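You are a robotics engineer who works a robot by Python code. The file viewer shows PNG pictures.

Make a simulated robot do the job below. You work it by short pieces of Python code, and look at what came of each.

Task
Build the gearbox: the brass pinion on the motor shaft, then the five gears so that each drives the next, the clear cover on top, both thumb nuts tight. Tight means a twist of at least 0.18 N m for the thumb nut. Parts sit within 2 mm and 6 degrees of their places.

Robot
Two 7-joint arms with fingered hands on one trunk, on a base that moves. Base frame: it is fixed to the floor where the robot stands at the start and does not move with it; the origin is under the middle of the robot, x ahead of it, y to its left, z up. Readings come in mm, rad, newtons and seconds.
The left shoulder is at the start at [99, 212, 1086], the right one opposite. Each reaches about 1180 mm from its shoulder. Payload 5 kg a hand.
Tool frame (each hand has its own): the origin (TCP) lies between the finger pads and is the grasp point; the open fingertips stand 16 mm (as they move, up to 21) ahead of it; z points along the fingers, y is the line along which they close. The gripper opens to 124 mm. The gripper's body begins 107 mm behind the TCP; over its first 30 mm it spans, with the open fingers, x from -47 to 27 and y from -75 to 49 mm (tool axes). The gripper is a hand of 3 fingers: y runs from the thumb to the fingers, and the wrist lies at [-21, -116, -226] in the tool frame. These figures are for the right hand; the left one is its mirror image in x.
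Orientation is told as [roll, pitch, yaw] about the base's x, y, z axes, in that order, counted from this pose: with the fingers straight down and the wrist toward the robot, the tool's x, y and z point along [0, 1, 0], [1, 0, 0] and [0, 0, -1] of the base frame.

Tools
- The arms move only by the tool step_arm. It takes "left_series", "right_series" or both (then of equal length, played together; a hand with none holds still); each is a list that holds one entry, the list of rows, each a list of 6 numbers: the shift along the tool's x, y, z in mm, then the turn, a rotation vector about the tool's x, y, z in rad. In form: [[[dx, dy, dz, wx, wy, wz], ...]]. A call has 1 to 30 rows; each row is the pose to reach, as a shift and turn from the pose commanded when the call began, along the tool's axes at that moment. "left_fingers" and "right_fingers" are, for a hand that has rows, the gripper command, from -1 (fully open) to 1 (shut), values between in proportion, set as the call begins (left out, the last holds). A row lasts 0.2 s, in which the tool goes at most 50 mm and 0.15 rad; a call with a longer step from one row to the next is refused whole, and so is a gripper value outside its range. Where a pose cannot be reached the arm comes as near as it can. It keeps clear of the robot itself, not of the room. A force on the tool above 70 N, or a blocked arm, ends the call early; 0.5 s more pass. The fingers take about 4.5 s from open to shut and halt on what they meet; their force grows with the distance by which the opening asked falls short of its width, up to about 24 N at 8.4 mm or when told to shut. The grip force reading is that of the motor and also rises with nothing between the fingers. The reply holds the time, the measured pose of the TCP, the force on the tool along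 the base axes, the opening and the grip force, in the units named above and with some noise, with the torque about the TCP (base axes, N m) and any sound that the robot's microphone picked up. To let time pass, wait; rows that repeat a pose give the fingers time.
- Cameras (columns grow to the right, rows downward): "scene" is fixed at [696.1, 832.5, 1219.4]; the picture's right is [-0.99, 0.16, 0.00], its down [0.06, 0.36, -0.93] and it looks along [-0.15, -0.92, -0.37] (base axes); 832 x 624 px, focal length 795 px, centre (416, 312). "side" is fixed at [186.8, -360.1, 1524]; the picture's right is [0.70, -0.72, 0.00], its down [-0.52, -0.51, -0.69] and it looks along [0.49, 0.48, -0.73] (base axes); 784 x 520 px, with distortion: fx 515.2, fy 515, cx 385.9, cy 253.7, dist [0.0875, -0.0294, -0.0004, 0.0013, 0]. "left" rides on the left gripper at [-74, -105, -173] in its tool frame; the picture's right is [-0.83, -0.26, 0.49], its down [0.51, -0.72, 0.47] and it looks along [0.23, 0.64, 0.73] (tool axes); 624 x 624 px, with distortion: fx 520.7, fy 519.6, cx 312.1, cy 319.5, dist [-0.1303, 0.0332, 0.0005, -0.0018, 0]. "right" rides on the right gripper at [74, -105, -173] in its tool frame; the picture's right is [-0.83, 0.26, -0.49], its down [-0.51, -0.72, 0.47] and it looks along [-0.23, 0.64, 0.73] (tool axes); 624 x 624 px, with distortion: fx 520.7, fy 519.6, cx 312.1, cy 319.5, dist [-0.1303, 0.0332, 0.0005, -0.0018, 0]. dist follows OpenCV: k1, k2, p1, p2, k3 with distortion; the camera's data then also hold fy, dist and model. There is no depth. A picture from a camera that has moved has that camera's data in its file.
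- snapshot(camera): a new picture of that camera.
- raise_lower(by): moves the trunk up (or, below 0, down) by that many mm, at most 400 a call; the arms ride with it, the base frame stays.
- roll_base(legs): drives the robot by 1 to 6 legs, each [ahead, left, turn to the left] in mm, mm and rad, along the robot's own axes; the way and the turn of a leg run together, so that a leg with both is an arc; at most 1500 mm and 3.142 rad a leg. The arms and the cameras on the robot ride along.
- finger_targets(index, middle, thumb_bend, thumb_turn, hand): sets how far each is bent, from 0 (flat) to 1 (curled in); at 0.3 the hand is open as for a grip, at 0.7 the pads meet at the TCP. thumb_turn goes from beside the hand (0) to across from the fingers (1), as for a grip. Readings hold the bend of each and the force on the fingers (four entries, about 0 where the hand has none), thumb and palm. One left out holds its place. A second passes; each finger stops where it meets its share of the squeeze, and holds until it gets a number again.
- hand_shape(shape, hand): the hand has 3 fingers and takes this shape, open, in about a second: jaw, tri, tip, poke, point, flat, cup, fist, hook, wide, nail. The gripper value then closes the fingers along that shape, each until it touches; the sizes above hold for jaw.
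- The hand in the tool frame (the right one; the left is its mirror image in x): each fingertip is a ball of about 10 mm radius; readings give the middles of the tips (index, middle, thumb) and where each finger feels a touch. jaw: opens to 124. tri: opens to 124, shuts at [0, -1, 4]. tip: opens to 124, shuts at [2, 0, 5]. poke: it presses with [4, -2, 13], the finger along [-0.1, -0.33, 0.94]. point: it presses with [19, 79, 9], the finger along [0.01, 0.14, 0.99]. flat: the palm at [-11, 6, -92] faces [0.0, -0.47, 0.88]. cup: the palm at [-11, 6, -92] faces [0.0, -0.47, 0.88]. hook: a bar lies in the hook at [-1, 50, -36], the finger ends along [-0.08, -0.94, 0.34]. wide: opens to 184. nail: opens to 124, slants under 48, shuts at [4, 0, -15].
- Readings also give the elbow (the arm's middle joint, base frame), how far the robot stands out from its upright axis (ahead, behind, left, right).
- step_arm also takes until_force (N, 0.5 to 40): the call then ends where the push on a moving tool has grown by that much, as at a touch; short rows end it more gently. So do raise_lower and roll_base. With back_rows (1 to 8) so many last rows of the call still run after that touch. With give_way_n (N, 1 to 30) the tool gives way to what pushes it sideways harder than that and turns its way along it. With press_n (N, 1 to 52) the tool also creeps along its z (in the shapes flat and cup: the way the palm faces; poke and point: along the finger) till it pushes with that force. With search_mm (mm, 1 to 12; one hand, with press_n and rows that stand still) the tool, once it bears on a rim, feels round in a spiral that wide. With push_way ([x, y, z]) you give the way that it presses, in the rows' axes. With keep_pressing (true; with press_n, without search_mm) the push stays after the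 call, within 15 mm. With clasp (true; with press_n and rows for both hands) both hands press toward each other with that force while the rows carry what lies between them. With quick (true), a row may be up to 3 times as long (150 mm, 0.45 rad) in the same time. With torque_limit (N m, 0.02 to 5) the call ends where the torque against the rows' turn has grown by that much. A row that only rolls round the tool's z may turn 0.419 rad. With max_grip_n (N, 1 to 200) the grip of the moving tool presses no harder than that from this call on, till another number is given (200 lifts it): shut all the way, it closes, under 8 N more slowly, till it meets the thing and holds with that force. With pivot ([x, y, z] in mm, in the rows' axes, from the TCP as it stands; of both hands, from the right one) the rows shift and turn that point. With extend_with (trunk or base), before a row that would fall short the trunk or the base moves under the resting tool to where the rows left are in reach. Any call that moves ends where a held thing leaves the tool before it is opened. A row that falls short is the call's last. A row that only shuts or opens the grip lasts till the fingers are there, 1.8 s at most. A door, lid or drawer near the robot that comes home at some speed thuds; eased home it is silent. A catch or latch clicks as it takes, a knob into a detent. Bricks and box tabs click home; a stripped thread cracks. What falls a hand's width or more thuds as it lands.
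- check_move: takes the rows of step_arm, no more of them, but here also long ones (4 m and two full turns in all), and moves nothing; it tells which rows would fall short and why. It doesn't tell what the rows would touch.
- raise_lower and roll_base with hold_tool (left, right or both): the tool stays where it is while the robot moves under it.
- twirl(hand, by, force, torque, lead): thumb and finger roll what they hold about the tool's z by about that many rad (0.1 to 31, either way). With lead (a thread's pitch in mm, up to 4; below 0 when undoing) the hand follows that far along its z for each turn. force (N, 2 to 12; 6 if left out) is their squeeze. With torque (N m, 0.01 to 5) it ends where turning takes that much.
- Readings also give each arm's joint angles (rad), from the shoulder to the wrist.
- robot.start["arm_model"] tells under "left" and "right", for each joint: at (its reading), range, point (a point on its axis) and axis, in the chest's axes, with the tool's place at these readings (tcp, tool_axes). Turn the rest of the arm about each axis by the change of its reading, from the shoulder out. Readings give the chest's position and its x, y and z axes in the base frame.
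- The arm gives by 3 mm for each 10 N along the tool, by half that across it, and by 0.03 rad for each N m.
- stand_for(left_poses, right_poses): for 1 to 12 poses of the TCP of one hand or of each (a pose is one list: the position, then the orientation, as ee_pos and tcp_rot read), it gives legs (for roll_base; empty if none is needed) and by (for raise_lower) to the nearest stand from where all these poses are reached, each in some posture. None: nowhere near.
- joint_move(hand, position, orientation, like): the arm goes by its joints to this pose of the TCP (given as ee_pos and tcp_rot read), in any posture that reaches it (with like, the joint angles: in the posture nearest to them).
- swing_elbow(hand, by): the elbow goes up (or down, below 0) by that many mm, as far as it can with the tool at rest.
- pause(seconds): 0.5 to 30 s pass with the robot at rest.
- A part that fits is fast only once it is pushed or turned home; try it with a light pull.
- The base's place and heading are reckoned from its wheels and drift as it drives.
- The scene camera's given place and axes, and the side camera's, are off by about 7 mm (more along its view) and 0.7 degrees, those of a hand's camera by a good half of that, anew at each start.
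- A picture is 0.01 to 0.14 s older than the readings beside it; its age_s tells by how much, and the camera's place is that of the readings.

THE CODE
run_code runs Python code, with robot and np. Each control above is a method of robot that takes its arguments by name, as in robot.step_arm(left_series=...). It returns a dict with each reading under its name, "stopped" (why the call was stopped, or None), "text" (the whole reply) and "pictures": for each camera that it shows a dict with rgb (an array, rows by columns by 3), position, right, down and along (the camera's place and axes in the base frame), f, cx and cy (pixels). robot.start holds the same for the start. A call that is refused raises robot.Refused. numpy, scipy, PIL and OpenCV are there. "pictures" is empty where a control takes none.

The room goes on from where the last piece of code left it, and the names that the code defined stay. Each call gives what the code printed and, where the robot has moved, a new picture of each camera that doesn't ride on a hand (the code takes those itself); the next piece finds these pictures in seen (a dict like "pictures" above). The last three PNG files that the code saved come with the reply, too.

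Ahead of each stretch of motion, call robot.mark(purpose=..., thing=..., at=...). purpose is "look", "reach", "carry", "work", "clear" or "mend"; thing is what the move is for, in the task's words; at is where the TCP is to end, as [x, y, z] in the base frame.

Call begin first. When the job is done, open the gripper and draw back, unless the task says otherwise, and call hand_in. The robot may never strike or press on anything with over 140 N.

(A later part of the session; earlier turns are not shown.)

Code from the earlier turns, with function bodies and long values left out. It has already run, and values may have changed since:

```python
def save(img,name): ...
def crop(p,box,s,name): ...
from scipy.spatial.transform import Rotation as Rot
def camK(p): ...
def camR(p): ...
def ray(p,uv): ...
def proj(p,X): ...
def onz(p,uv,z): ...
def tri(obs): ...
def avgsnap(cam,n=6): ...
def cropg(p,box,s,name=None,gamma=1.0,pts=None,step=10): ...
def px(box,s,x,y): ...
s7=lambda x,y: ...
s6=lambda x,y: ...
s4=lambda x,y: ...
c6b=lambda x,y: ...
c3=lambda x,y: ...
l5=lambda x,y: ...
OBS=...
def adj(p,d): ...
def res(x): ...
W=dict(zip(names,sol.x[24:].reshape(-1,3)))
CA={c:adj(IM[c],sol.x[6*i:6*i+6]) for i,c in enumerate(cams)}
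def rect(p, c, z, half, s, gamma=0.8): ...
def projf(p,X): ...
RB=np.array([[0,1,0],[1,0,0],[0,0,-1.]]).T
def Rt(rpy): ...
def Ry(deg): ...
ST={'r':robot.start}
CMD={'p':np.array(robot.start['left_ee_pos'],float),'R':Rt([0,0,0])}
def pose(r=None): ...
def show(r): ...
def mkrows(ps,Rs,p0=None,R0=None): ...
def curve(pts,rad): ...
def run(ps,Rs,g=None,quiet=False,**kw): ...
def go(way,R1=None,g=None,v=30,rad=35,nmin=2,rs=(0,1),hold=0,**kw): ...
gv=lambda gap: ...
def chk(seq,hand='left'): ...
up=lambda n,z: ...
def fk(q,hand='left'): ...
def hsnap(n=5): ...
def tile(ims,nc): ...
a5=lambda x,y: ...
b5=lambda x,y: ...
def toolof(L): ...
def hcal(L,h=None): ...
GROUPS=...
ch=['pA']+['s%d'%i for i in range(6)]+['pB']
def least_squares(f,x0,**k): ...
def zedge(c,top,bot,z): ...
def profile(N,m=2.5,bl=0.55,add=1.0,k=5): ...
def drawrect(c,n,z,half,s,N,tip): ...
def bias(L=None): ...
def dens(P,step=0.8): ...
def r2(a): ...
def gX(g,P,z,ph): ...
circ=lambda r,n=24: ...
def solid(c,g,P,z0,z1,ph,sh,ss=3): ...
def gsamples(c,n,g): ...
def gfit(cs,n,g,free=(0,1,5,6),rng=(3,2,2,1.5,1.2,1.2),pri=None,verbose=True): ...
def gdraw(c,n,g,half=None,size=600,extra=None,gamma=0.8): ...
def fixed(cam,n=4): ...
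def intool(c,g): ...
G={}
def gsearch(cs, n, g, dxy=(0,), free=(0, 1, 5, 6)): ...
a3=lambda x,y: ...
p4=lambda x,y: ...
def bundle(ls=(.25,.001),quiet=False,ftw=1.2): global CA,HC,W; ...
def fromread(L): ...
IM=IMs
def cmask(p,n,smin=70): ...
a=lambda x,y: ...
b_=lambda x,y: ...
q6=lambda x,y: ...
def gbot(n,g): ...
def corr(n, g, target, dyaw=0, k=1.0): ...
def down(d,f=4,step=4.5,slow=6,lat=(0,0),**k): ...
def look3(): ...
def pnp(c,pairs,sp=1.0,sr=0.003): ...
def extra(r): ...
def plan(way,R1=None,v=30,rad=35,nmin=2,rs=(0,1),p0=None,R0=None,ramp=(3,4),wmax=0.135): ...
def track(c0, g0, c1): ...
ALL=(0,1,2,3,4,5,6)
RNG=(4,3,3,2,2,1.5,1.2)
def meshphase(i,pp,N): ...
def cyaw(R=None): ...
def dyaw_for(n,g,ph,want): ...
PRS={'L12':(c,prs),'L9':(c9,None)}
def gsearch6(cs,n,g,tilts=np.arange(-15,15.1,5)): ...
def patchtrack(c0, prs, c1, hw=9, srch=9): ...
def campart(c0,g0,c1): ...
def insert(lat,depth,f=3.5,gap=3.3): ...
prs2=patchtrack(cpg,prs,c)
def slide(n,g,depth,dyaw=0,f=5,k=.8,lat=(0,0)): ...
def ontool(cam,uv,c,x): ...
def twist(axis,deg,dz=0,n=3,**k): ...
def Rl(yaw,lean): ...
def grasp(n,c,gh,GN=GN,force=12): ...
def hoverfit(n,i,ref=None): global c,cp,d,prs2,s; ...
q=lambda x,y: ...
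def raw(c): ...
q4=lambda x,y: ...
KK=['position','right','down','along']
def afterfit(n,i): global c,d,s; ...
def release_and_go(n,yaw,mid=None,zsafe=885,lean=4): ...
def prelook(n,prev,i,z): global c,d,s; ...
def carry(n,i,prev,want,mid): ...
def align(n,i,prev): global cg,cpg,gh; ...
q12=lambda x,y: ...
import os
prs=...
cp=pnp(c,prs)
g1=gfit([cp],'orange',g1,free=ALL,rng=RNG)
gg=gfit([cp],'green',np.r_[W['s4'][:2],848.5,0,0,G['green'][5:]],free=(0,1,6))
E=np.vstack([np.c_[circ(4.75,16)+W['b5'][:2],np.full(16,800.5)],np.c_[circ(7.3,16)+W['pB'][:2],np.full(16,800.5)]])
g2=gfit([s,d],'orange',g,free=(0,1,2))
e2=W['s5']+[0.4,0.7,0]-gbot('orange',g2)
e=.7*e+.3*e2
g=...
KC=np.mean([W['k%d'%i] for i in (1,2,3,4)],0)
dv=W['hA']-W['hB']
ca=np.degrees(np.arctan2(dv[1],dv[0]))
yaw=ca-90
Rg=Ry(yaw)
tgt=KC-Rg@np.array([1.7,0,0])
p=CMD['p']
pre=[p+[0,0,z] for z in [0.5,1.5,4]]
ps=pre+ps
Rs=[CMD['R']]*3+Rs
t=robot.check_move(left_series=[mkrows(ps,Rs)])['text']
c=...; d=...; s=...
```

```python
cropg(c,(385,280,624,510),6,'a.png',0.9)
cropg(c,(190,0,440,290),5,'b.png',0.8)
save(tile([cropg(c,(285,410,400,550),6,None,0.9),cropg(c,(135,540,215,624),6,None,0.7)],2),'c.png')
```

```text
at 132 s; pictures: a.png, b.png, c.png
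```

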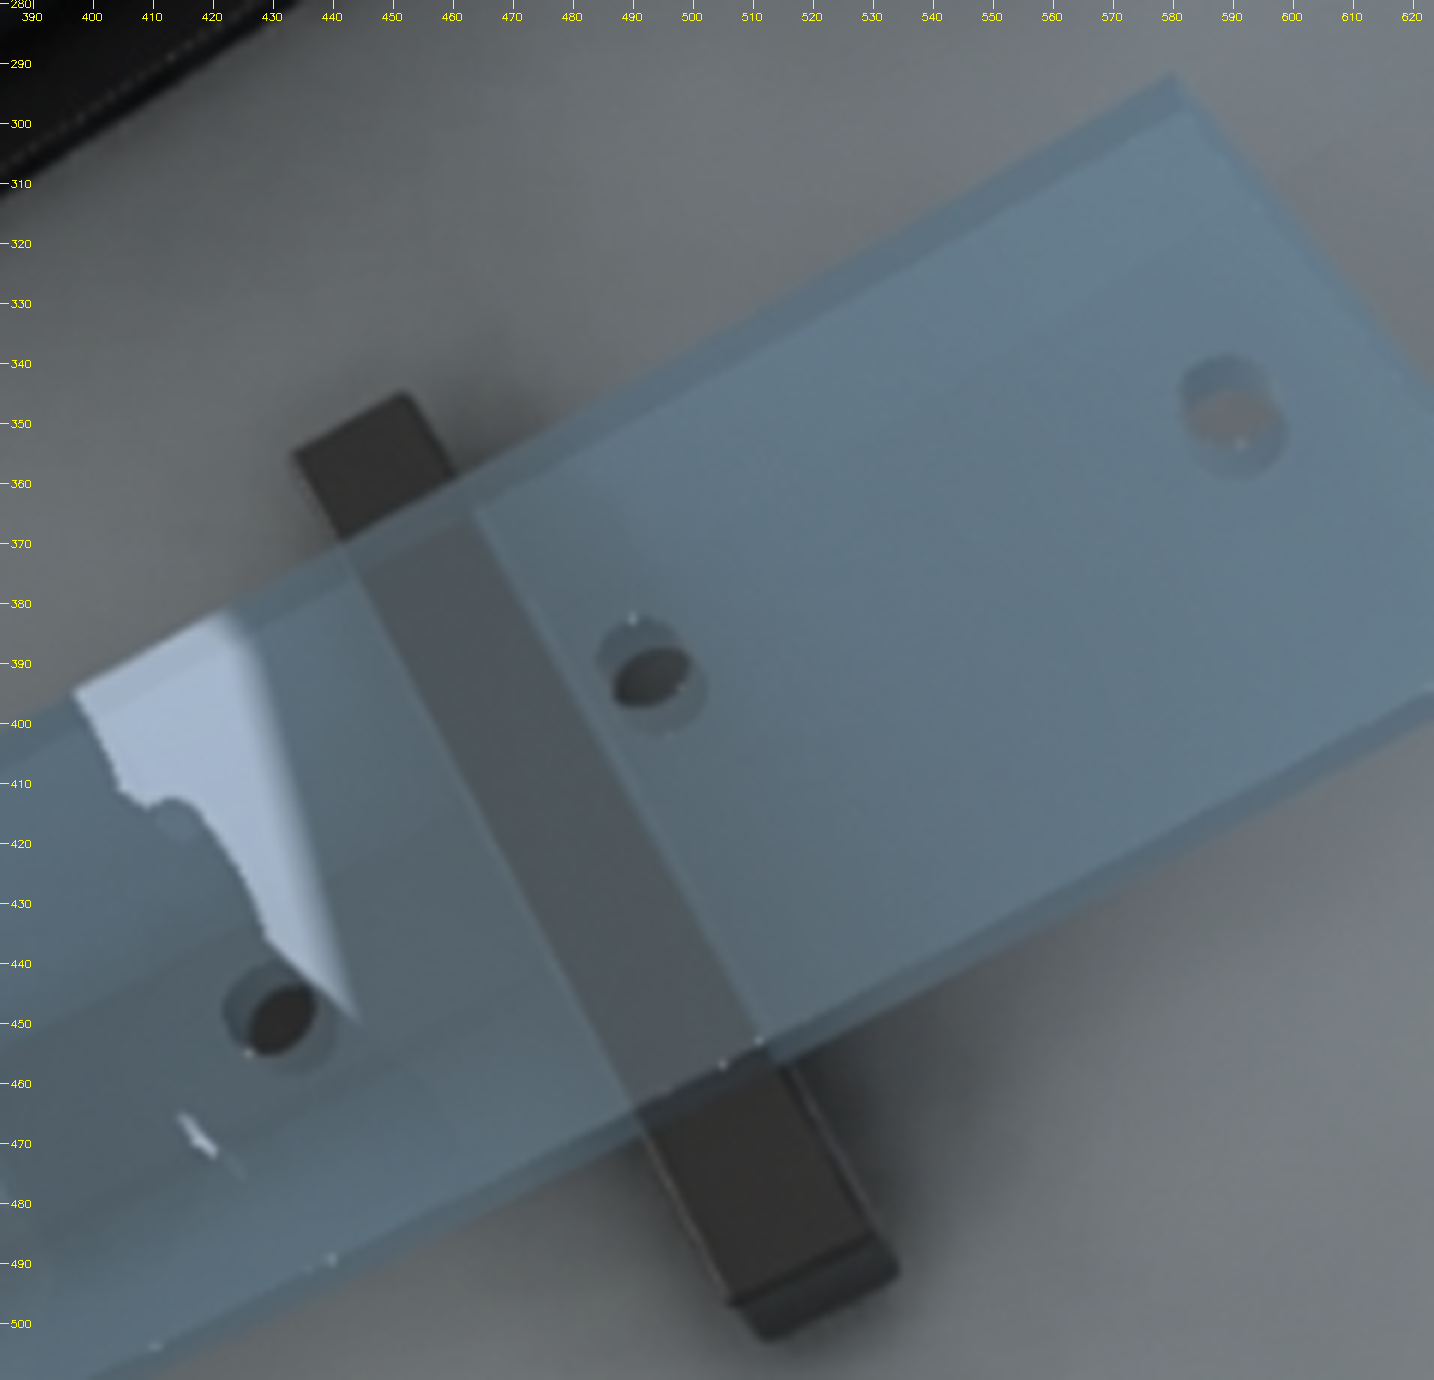

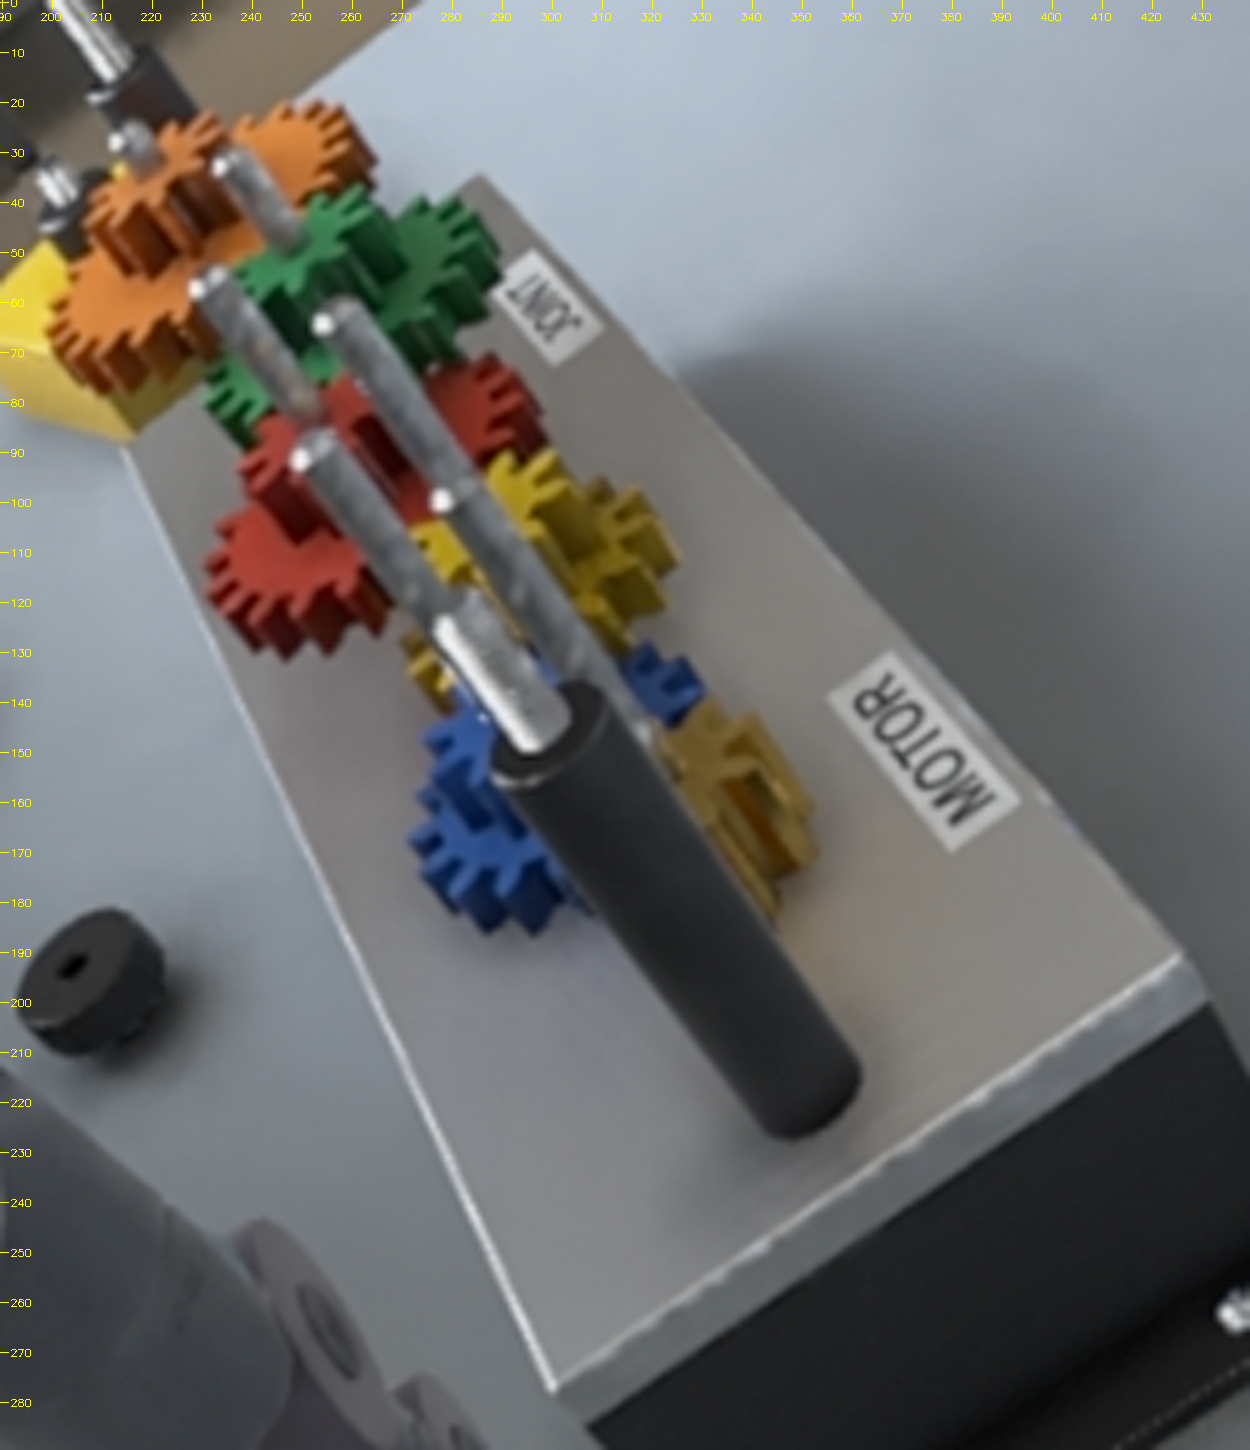

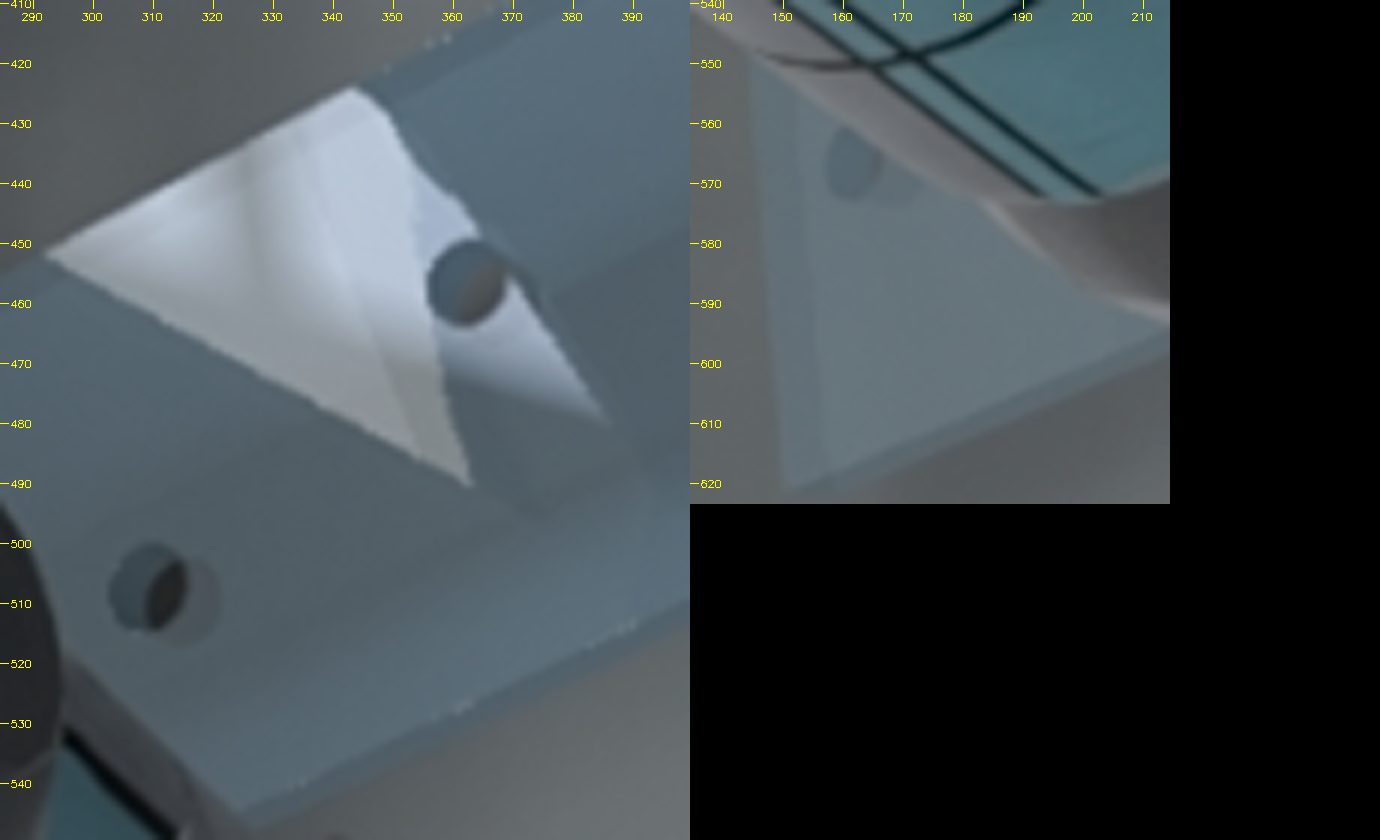

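```python
qa=lambda x,y:px((385,280),6,x,y); qb=lambda x,y:px((190,0),5,x,y); qc=lambda x,y:px((285,410),6,x,y); qd=lambda x,y:px((135,540),6,x-690,y)
IM['L17']=raw(c); IM['L16']=raw(PRS['L16'][0])
for n,uv in PRS['L16'][1]: OBS[n]['L16']=uv
OBS['h3']={'L0':l5(412,619)}; GROUPS[5].append('h3')
for n,uv in {'hB':qa(1227,399),'h5':qa(643,662),'h4':qa(269,1008),'k2':qa(1174,70),'h3':qc(467,283),'h2':qc(148,587),'hA':qd(852,163),'k4':qd(783,491),'cA1':qb(1183,955),'cA2':qb(552,1391),'cB1':qb(481,173),'nut2':qb(73,965),'pA':qb(456,608),'s1':qb(311,444),'s2':qb(331,310),'s3':qb(205,277),'s4':qb(226,155),'s5':qb(124,131),'j1':qb(533,248),'j2':qb(605,327),'j3':qb(556,366)}.items(): OBS[n]['L17']=uv
OBS['tA']={'L17':qb(547,733),'C0':q6(292,681)}; GROUPS.append(['tA','tB'])
Wold={k:v.copy() for k,v in W.items()}
bundle((.8,.002))
for n in W:
    if n[0] in 'spthkn': print(n,W[n].round(2),(W[n]-Wold.get(n,W[n])).round(2))
cp=CA['L17']; c=hcal(IM['L17']); s.update({k:CA['C0'][k] for k in KK}); d.update({k:CA['S0'][k] for k in KK})
print('thick',[zedge(cp,a,b,W['h2'][2])[1].round(2) for a,b in [(qa(1227,399),qa(1236,434)),(qa(643,662),qa(661,691)),(qa(269,1008),qa(292,1029)),(qc(148,587),qc(184,601)),(qa(1174,70),qa(1186,113))]])
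print('hole d',np.linalg.norm(onz(cp,qa(1179,399),771)-onz(cp,qa(1276,399),771)),np.linalg.norm(onz(cp,qc(427,283),771)-onz(cp,qc(507,283),771)))
HN=['hA']+['h%d'%i for i in range(6)]+['hB']
A=np.array([W[n][:2] for n in HN]); B=np.array([W[n][:2] for n in ch]); H=(A-A.mean(0)).T@(B-B.mean(0)); an=np.arctan2(H[0,1]-H[1,0],H[0,0]+H[1,1]); print(np.degrees(an),((A-A.mean(0))@r2(an).T-(B-B.mean(0))).round(2))
for i,(n,z) in enumerate([('brass',818),('blue',821.7),('yellow',830.6),('red',839.6),('green',848.5),('orange',857.4)]):
    G[n]=gfit([cp,s,d],n,np.r_[W['s%d'%i][:2],z,0,0,G[n][5:]],free=ALL,rng=(2,2,1.5,1.2,1.2)); print('   ',(G[n][:3]-W['b%d'%i]).round(1))
```

```text
S0 rms 0.29 []
C0 rms 0.32 [('s0', [1.1, -0.4]), ('s1', [1.2, -0.3])]
L0 rms 0.18 []
R0 rms 0.02 []
L1 rms 0.37 [('b3', [-0.4, -1.1]), ('b5', [0.7, 1.2])]
L2 rms 0.29 []
L7 rms 0.33 [('b4', [0.9, -0.9])]
L13 rms 0.37 [('b5', [-0.6, -1.3])]
L12 rms 0.3 []
L9 rms 0.31 []
L14 rms 0.28 []
L15 rms 0.23 []
L17 rms 0.18 []
L16 rms 0.15 []
cost 142.9 HC [-3.2787  3.2996  2.98   -0.0035  0.0041  0.0034] s0 [656.14  86.06 864.38] green [535.54 106.66 769.53]
{'S0': [-2.12, 0.2, -1.42, -7.2, 4.8, -0.4], 'C0': [-1.15, 3.1, 3.26, -6.8, 3.7, 1.4], 'L0': [-0.27, 0.32, 0.59, 0.2, -1.2, 1.0], 'R0': [2.25, -0.12, 0.33, -0.2, -3.9, -0.0], 'L1': [0.36, -0.21, 0.73, -0.2, -1.5, -0.9], 'L2': [-0.23, 0.35, 0.32, 1.5, -0.6, -0.8], 'L7': [-0.58, -0.18, 0.49, -0.2, 1.4, 1.1], 'L13': [0.32, 0.17, -0.42, -1.0, 0.2, -1.2], 'L12': [-0.1, -0.6, -1.19, -1.5, 1.2, 0.7], 'L9': [0.31, 0.6, 0.38, 0.0, 1.4, 1.1], 'L14': [0.74, 0.0, 0.09, 1.0, -0.9, -0.7], 'L15': [-1.78, 0.74, -1.1, 1.3, 1.8, -0.1], 'L17': [0.36, -0.89, -0.94, -0.3, 0.1, 1.1], 'L16': [0.4, -0.07, 0.62, -0.5, -1.7, -0.4]}
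pA [668.8  125.23 874.62] [ 0.03  0.37 -0.08]
pB [ 625.21 -117.54  874.63] [ 0.08  0.42 -0.08]
s0 [656.14  86.06 864.38] [ 0.09  0.15 -0.1 ]
s1 [661.17  55.5  864.37] [ 0.02  0.18 -0.1 ]
s2 [645.89  31.26 864.37] [ 0.06  0.19 -0.1 ]
s3 [650.87  -4.7  864.39] [ 0.05  0.24 -0.1 ]
s4 [633.92 -33.93 864.4 ] [ 0.09  0.26 -0.1 ]
s5 [637.77 -72.49 864.4 ] [ 0.09  0.31 -0.11]
nut1 [821.08  93.92 765.57] [ 0.2   0.37 -0.25]
nut2 [732.47 -70.88 765.58] [ 0.17  0.29 -0.25]
k1 [628.06 285.16 770.9 ] [ 0.03  0.39 -0.09]
k2 [616.27 234.77 770.9 ] [ 0.01  0.42 -0.09]
k3 [878.4  172.55 770.89] [ 0.09  0.63 -0.09]
k4 [890.25 223.22 770.89] [ 0.18  0.67 -0.08]
hB [633.9  257.28 770.9 ] [ 0.23  0.29 -0.09]
h5 [678.05 242.58 770.9 ] [ 0.18  0.32 -0.09]
h4 [716.76 244.27 770.9 ] [ 0.    0.58 -0.09]
h2 [781.01 228.68 770.9 ] [-0.18  0.78 -0.09]
h1 [804.41 212.02 770.9 ] [ 0.08  0.56 -0.09]
h0 [835.87 215.79 770.89] [ 0.07  0.6  -0.09]
hA [872.92 201.   770.9 ] [ 0.2   0.8  -0.09]
h3 [744.95 225.86 770.9 ] [ 3.22 -0.33 -3.75]
tB [ 625.07 -117.44  857.44] [ 0.16  0.32 -0.09]
tA [668.7  124.18 857.44] [0. 0. 0.]
thick [np.float64(764.86), np.float64(764.8), np.float64(765.22), np.float64(764.93), np.float64(764.22)]
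hole d 6.699426857610066 7.1170427409599
93.0823058488623 [[-0.08 -0.81]
 [-0.2   0.56]
 [ 0.22 -0.08]
 [ 0.13 -0.1 ]
 [-0.1   0.  ]
 [-0.02  0.08]
 [-0.1   0.09]
 [ 0.15  0.26]]
brass pos [655.69  86.62 818.99] tilt [ 0.1 -0.4] ph 9.4 0.0 n 252 med 0.16
    [-0.4  0.5 17.1]
blue pos [660.87  55.94 821.84] tilt [0.1 0.4] ph 1.2 17.8 n 342 med 0.19
    [-0.3  0.4 20.3]
yellow pos [645.86  31.63 830.58] tilt [-0.4  0.1] ph 23.6 21.0 n 499 med 0.26
    [-0.1  0.4 20.5]
red pos [650.77  -4.33 839.62] tilt [0.1 0.6] ph 12.2 4.6 n 657 med 0.21
    [-0.1  0.4 20.3]
green pos [633.96 -33.06 848.23] tilt [0.6 1. ] ph 24.7 5.6 n 547 med 0.21
    [ 0.1  0.8 19.9]
orange pos [638.16 -71.73 857.46] tilt [0.2 0.2] ph 30.4 12.6 n 1157 med 0.26
    [ 0.4  0.7 20.2]
at 132 s; pictures: none, as the robot has not moved
```

```python
KC=(W['hA']+W['hB'])/2; dv=W['hA']-W['hB']; ca=np.degrees(np.arctan2(dv[1],dv[0])); yaw=ca-90
cpt=dict(position=cp['position']); Rtrue=camR(cp).T@camR(c)@c['Rt']; ttrue=cp['position']-Rtrue@(c['Rt'].T@(c['position']-c['t'])); print(ttrue,np.degrees(Rot.from_matrix(Rtrue@RB.T).as_euler('xyz')),CMD['p'],yaw)
def truetool(cp,c):
    Rr=camR(cp).T@camR(c)@c['Rt']; u,_,vt=np.linalg.svd(Rr); Rr=u@vt
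    return cp['position']-Rr@(c['Rt'].T@(c['position']-c['t'])),Rr
Rg=Ry(yaw); tgt=KC-Rg@np.array([1.7,-0.4,0]); tgt[2]=771.4
tgt=tgt-(ttrue-CMD['p'])
ps,Rs=plan([tgt],Rg,v=7)
r=run(ps,Rs,gv(64))
c,s,d=look3()
REFK=(cp,[(n,OBS[n]['L17']) for n in ['hB','h5','h4','k2','h3','h2','cA1','cA2','nut2']])
prs2=patchtrack(REFK[0],REFK[1],c,hw=12); cq=pnp(c,prs2); print(truetool(cq,c)[0])
cropg(cq,(200,100,624,624),2,'a.png',0.8,pts=projf(cq,np.array([W[n] for n in W if n[0] in 'khc'])),step=20);
```

```text
[751.58518856 229.54338039 825.42446462] [-2.42170644e-01 -9.81528788e-02 -1.03085903e+02] [751.51118611 228.79073603 825.        ] -103.25077326878232
t 135.0 stop None pos [751.1, 228.8, 772.8] rot [-2.3000e-01 -6.0000e-02 -1.0302e+02] F [0.0, -0.3, -0.8] T [0.02, 0.0, 0.0] gap 64.1 grip 0.1 ff [0.1, 0.0, 0.1, 0.0, 0.1, 0.0] tips [[-8.6, 40.8, 4.8], [15.7, 41.7, 4.6], [0.3, -43.5, 3.5]]
tracked ['hB', 'h5', 'h4', 'k2', 'cA1', 'cA2', 'nut2']
pnp [-0.46 -0.52  1.28] [ 1.5  0.5 -0.9] [ 0.3 -0.3 -0.  -0.1 -0.7  0.4 -0.2 -0.4  0.5  0.3  0.3  0.3 -0.2 -0.1]
[751.21264125 228.75873533 773.71483894]
at 135 s; pictures: scene, side, a.png
```

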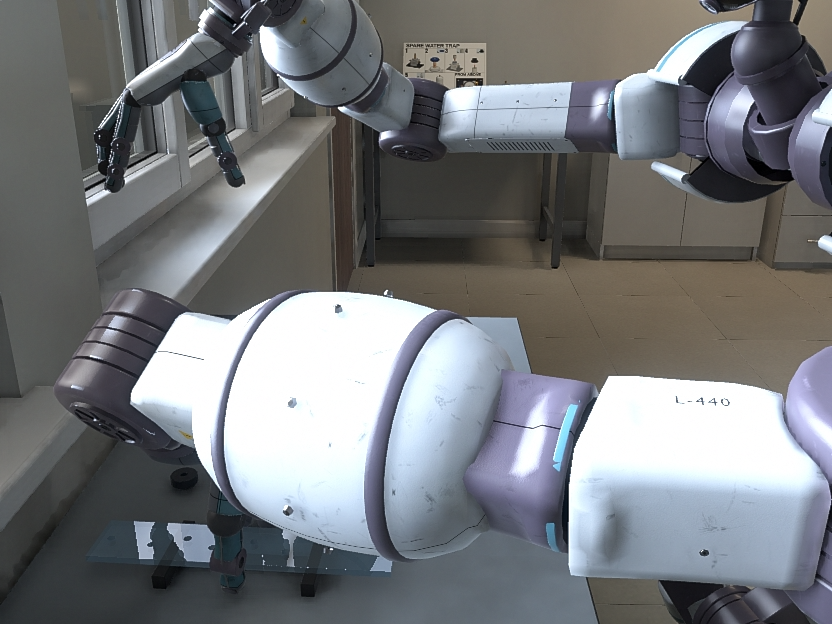

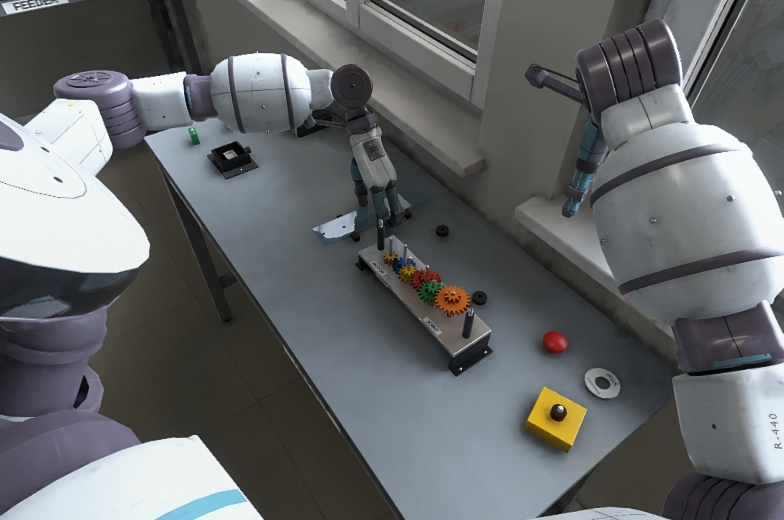

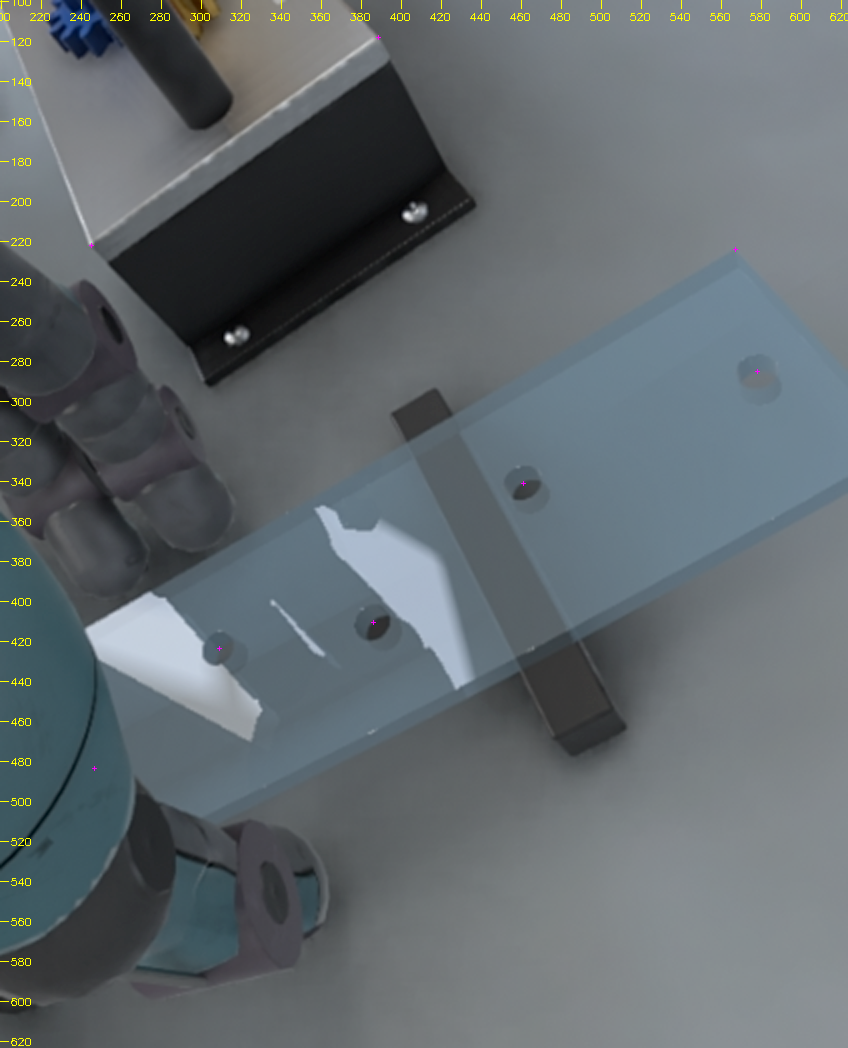

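```python
p=CMD['p']+[0.2,0.2,-2.1]
r=run([p]*2,[CMD['R']]*2,g=1,max_grip_n=18); print(r.get('left_touch'))
if r['left_finger forces'][4]<11:
    r=run([p]*2,[CMD['R']]*2,g=1); print(r.get('left_touch'))
cq0=cq; prsK=prs2
c,s,d=look3()
pk=patchtrack(cq0,prsK,c,hw=12); print([(n,(np.array(uv)-projf(c,W[n])[0]).round(1)) for n,uv in pk]); cq=pnp(c,pk); tt,RR=truetool(cq,c); print(tt,RR.T@(KC-tt))
cropg(cq,(200,100,624,624),2,'a.png',0.8,pts=projf(cq,np.array([W[n] for n in W if n[0] in 'khc'])),step=20);
```

```text
t 135.9 stop None pos [751.4, 227.8, 770.4] rot [-2.3000e-01 -6.0000e-02 -1.0302e+02] F [-0.3, 0.1, 0.4] T [-0.01, 0.01, -0.03] gap 48.2 grip 9.7 ff [0.7, 1.0, 0.0, 0.0, 1.5, 0.1] tips [[-7.7, 33.7, 5.1], [16.7, 31.8, 5.1], [-0.4, -37.8, 4.2]]
[[-7.8, 24.7, 4.9], [15.6, 23.7, 4.0], [-0.4, -27.9, 4.8]]
t 136.7 stop None pos [751.4, 228.0, 770.1] rot [-2.3000e-01 -6.0000e-02 -1.0302e+02] F [-0.1, 0.2, -0.3] T [-0.02, -0.02, 0.0] gap 47.4 grip 18.5 ff [11.1, 5.1, 0.0, 0.0, 16.2, 0.0] tips [[-7.6, 32.0, 4.9], [16.0, 31.5, 4.1], [0.1, -34.9, 3.3]]
[[-8.0, 25.0, 4.6], [16.9, 24.5, 4.6], [0.1, -27.2, 2.6]]
tracked ['hB', 'h5', 'h4', 'k2', 'cA1', 'cA2', 'nut2']
[('hB', array([0.8, 8.2])), ('h5', array([-0.2,  7. ])), ('h4', array([-0.5,  6.2])), ('k2', array([1.8, 7.2])), ('cA1', array([-1. ,  2.5])), ('cA2', array([-1.5,  2.8])), ('nut2', array([-0.8,  1.2]))]
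pnp [-1.63 -2.5  -0.01] [2.1 3.8 3.4] [ 0.2 -0.9 -0.1 -0.1 -0.8  0.7 -0.6 -1.   1.3  1.   0.2  0.7 -0.3 -0.5]
[750.86802208 227.67461413 770.25275129] [ 2.14385086 -1.99663376 -0.65841809]
at 137 s; pictures: scene, side, a.png
```

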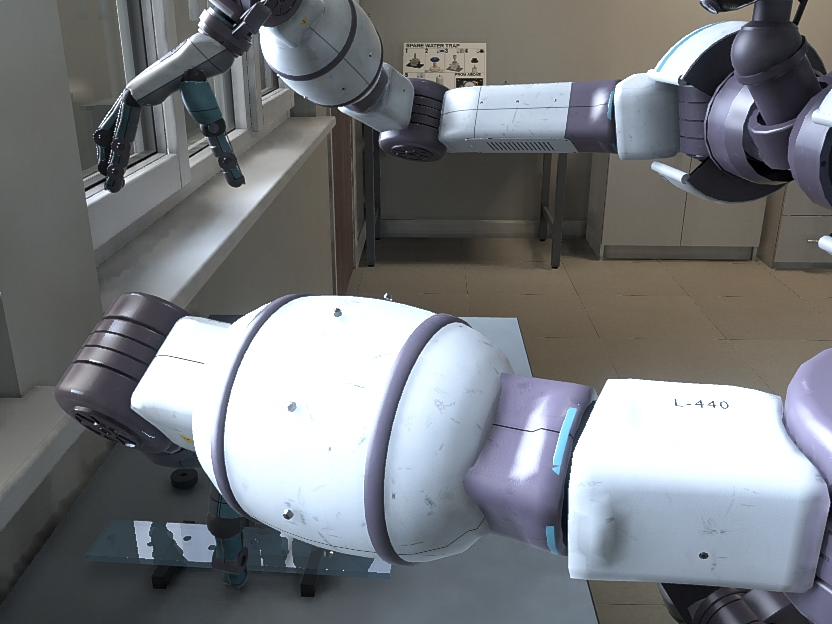

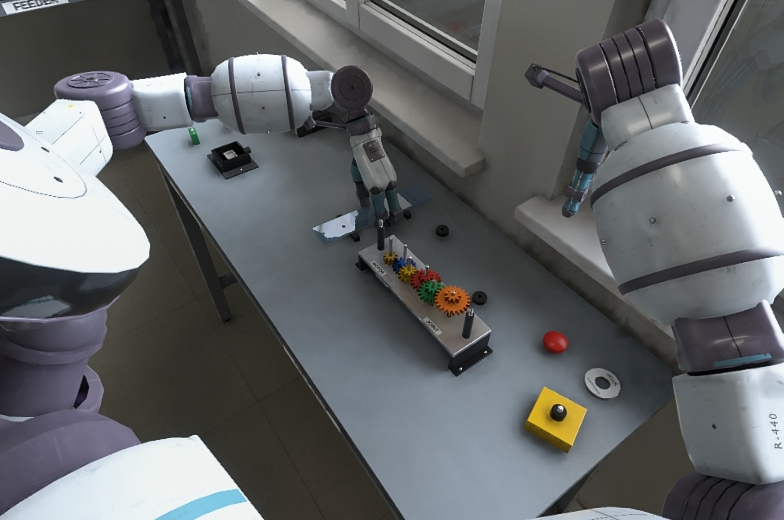

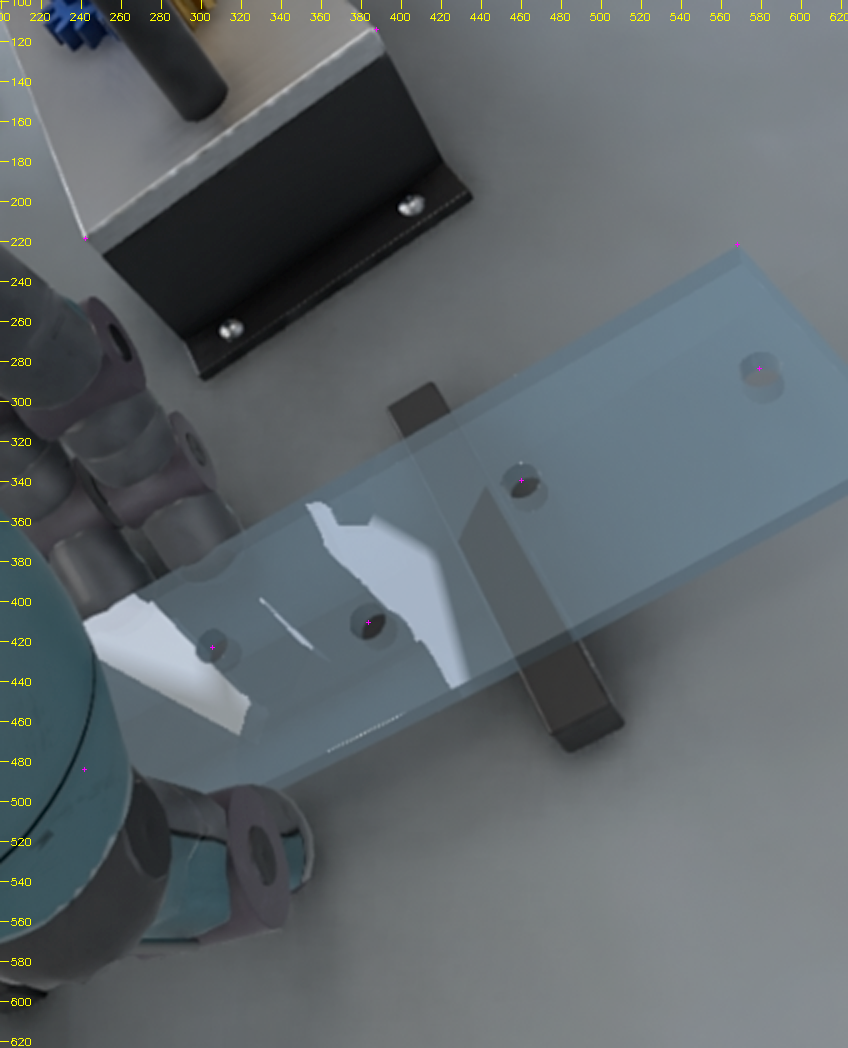

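```python
wt=np.array([.5,.4,1,1,1,1,1,1]); ma=(A*wt[:,None]).sum(0)/wt.sum(); mb=(B*wt[:,None]).sum(0)/wt.sum()
Qk=Rot.from_euler('z',an).as_matrix()
KL={n:np.r_[r2(an)@(W[n][:2]-ma)+mb,864.4] for n in HN+['k1','k2','k3','k4']}
cK=cq; pkK=pk
# tool pose for the seated cover
tS=np.r_[r2(an)@(tt[:2]-ma)+mb,tt[2]+864.4-770.9]; RS=Qk@CMD['R']; print(tS,cyaw(RS))
p0=CMD['p']; p=tS+[0,0,16.2+8]-(tt-p0)*[0,0,1]
way=[p0+[0,0,50],np.array([738,200,p[2]+12]),p+[0,0,18],p]
ps,Rs=plan(way,RS,v=24,rad=45,rs=(.22,.92),ramp=(5,4),wmax=.12)
t=robot.check_move(left_series=[mkrows(ps,Rs)])['text']; print(len(ps),t)
if t.startswith('every'):
    robot.mark(purpose='carry',thing='clear cover',at=[float(x) for x in tS])
    r=run(ps,Rs); print(r.get('left_touch'))
    c,s,d=look3()
    def kpts(c1,c0=cK): return {n:c1['position']+camR(c1).T@(camR(c0)@(W[n]-c0['position'])) for n in KL}
    KP=kpts(c); E=np.array(list(KP.values())+[W[n] for n in ch])
    cropg(c,(225,190,624,520),4,'a.png',0.8,pts=projf(c,E),step=20)
    cropg(s,(285,275,395,420),8,'b.png',0.8,pts=projf(s,E))
    cropg(d,(355,200,505,335),8,'c.png',0.8,pts=projf(d,E))
```

```text
[648.61590949   1.09851831 863.75275129] -10.168467419920026
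25 every row is in reach
left fingertips at the last pose, as now bent (base frame): [[679.0, -13.0, 882.0], [684.0, 11.0, 883.0], [615.0, 7.0, 884.0]]
t 142.1 stop None pos [650.0, -1.2, 886.8] rot [ 0.    0.17 -9.91] F [0.5, 0.1, -0.7] T [-0.03, 0.05, -0.02] gap 47.4 grip 17.8 ff [11.2, 4.7, 0.0, 0.0, 16.0, 0.0] tips [[-7.6, 32.0, 4.9], [16.0, 31.5, 4.1], [-1.0, -34.7, 3.3]]
[[-9.3, 24.9, 5.2], [16.0, 25.1, 4.4], [-1.2, -27.1, 2.9]]
at 142 s; pictures: scene, side, a.png, b.png, c.png
```

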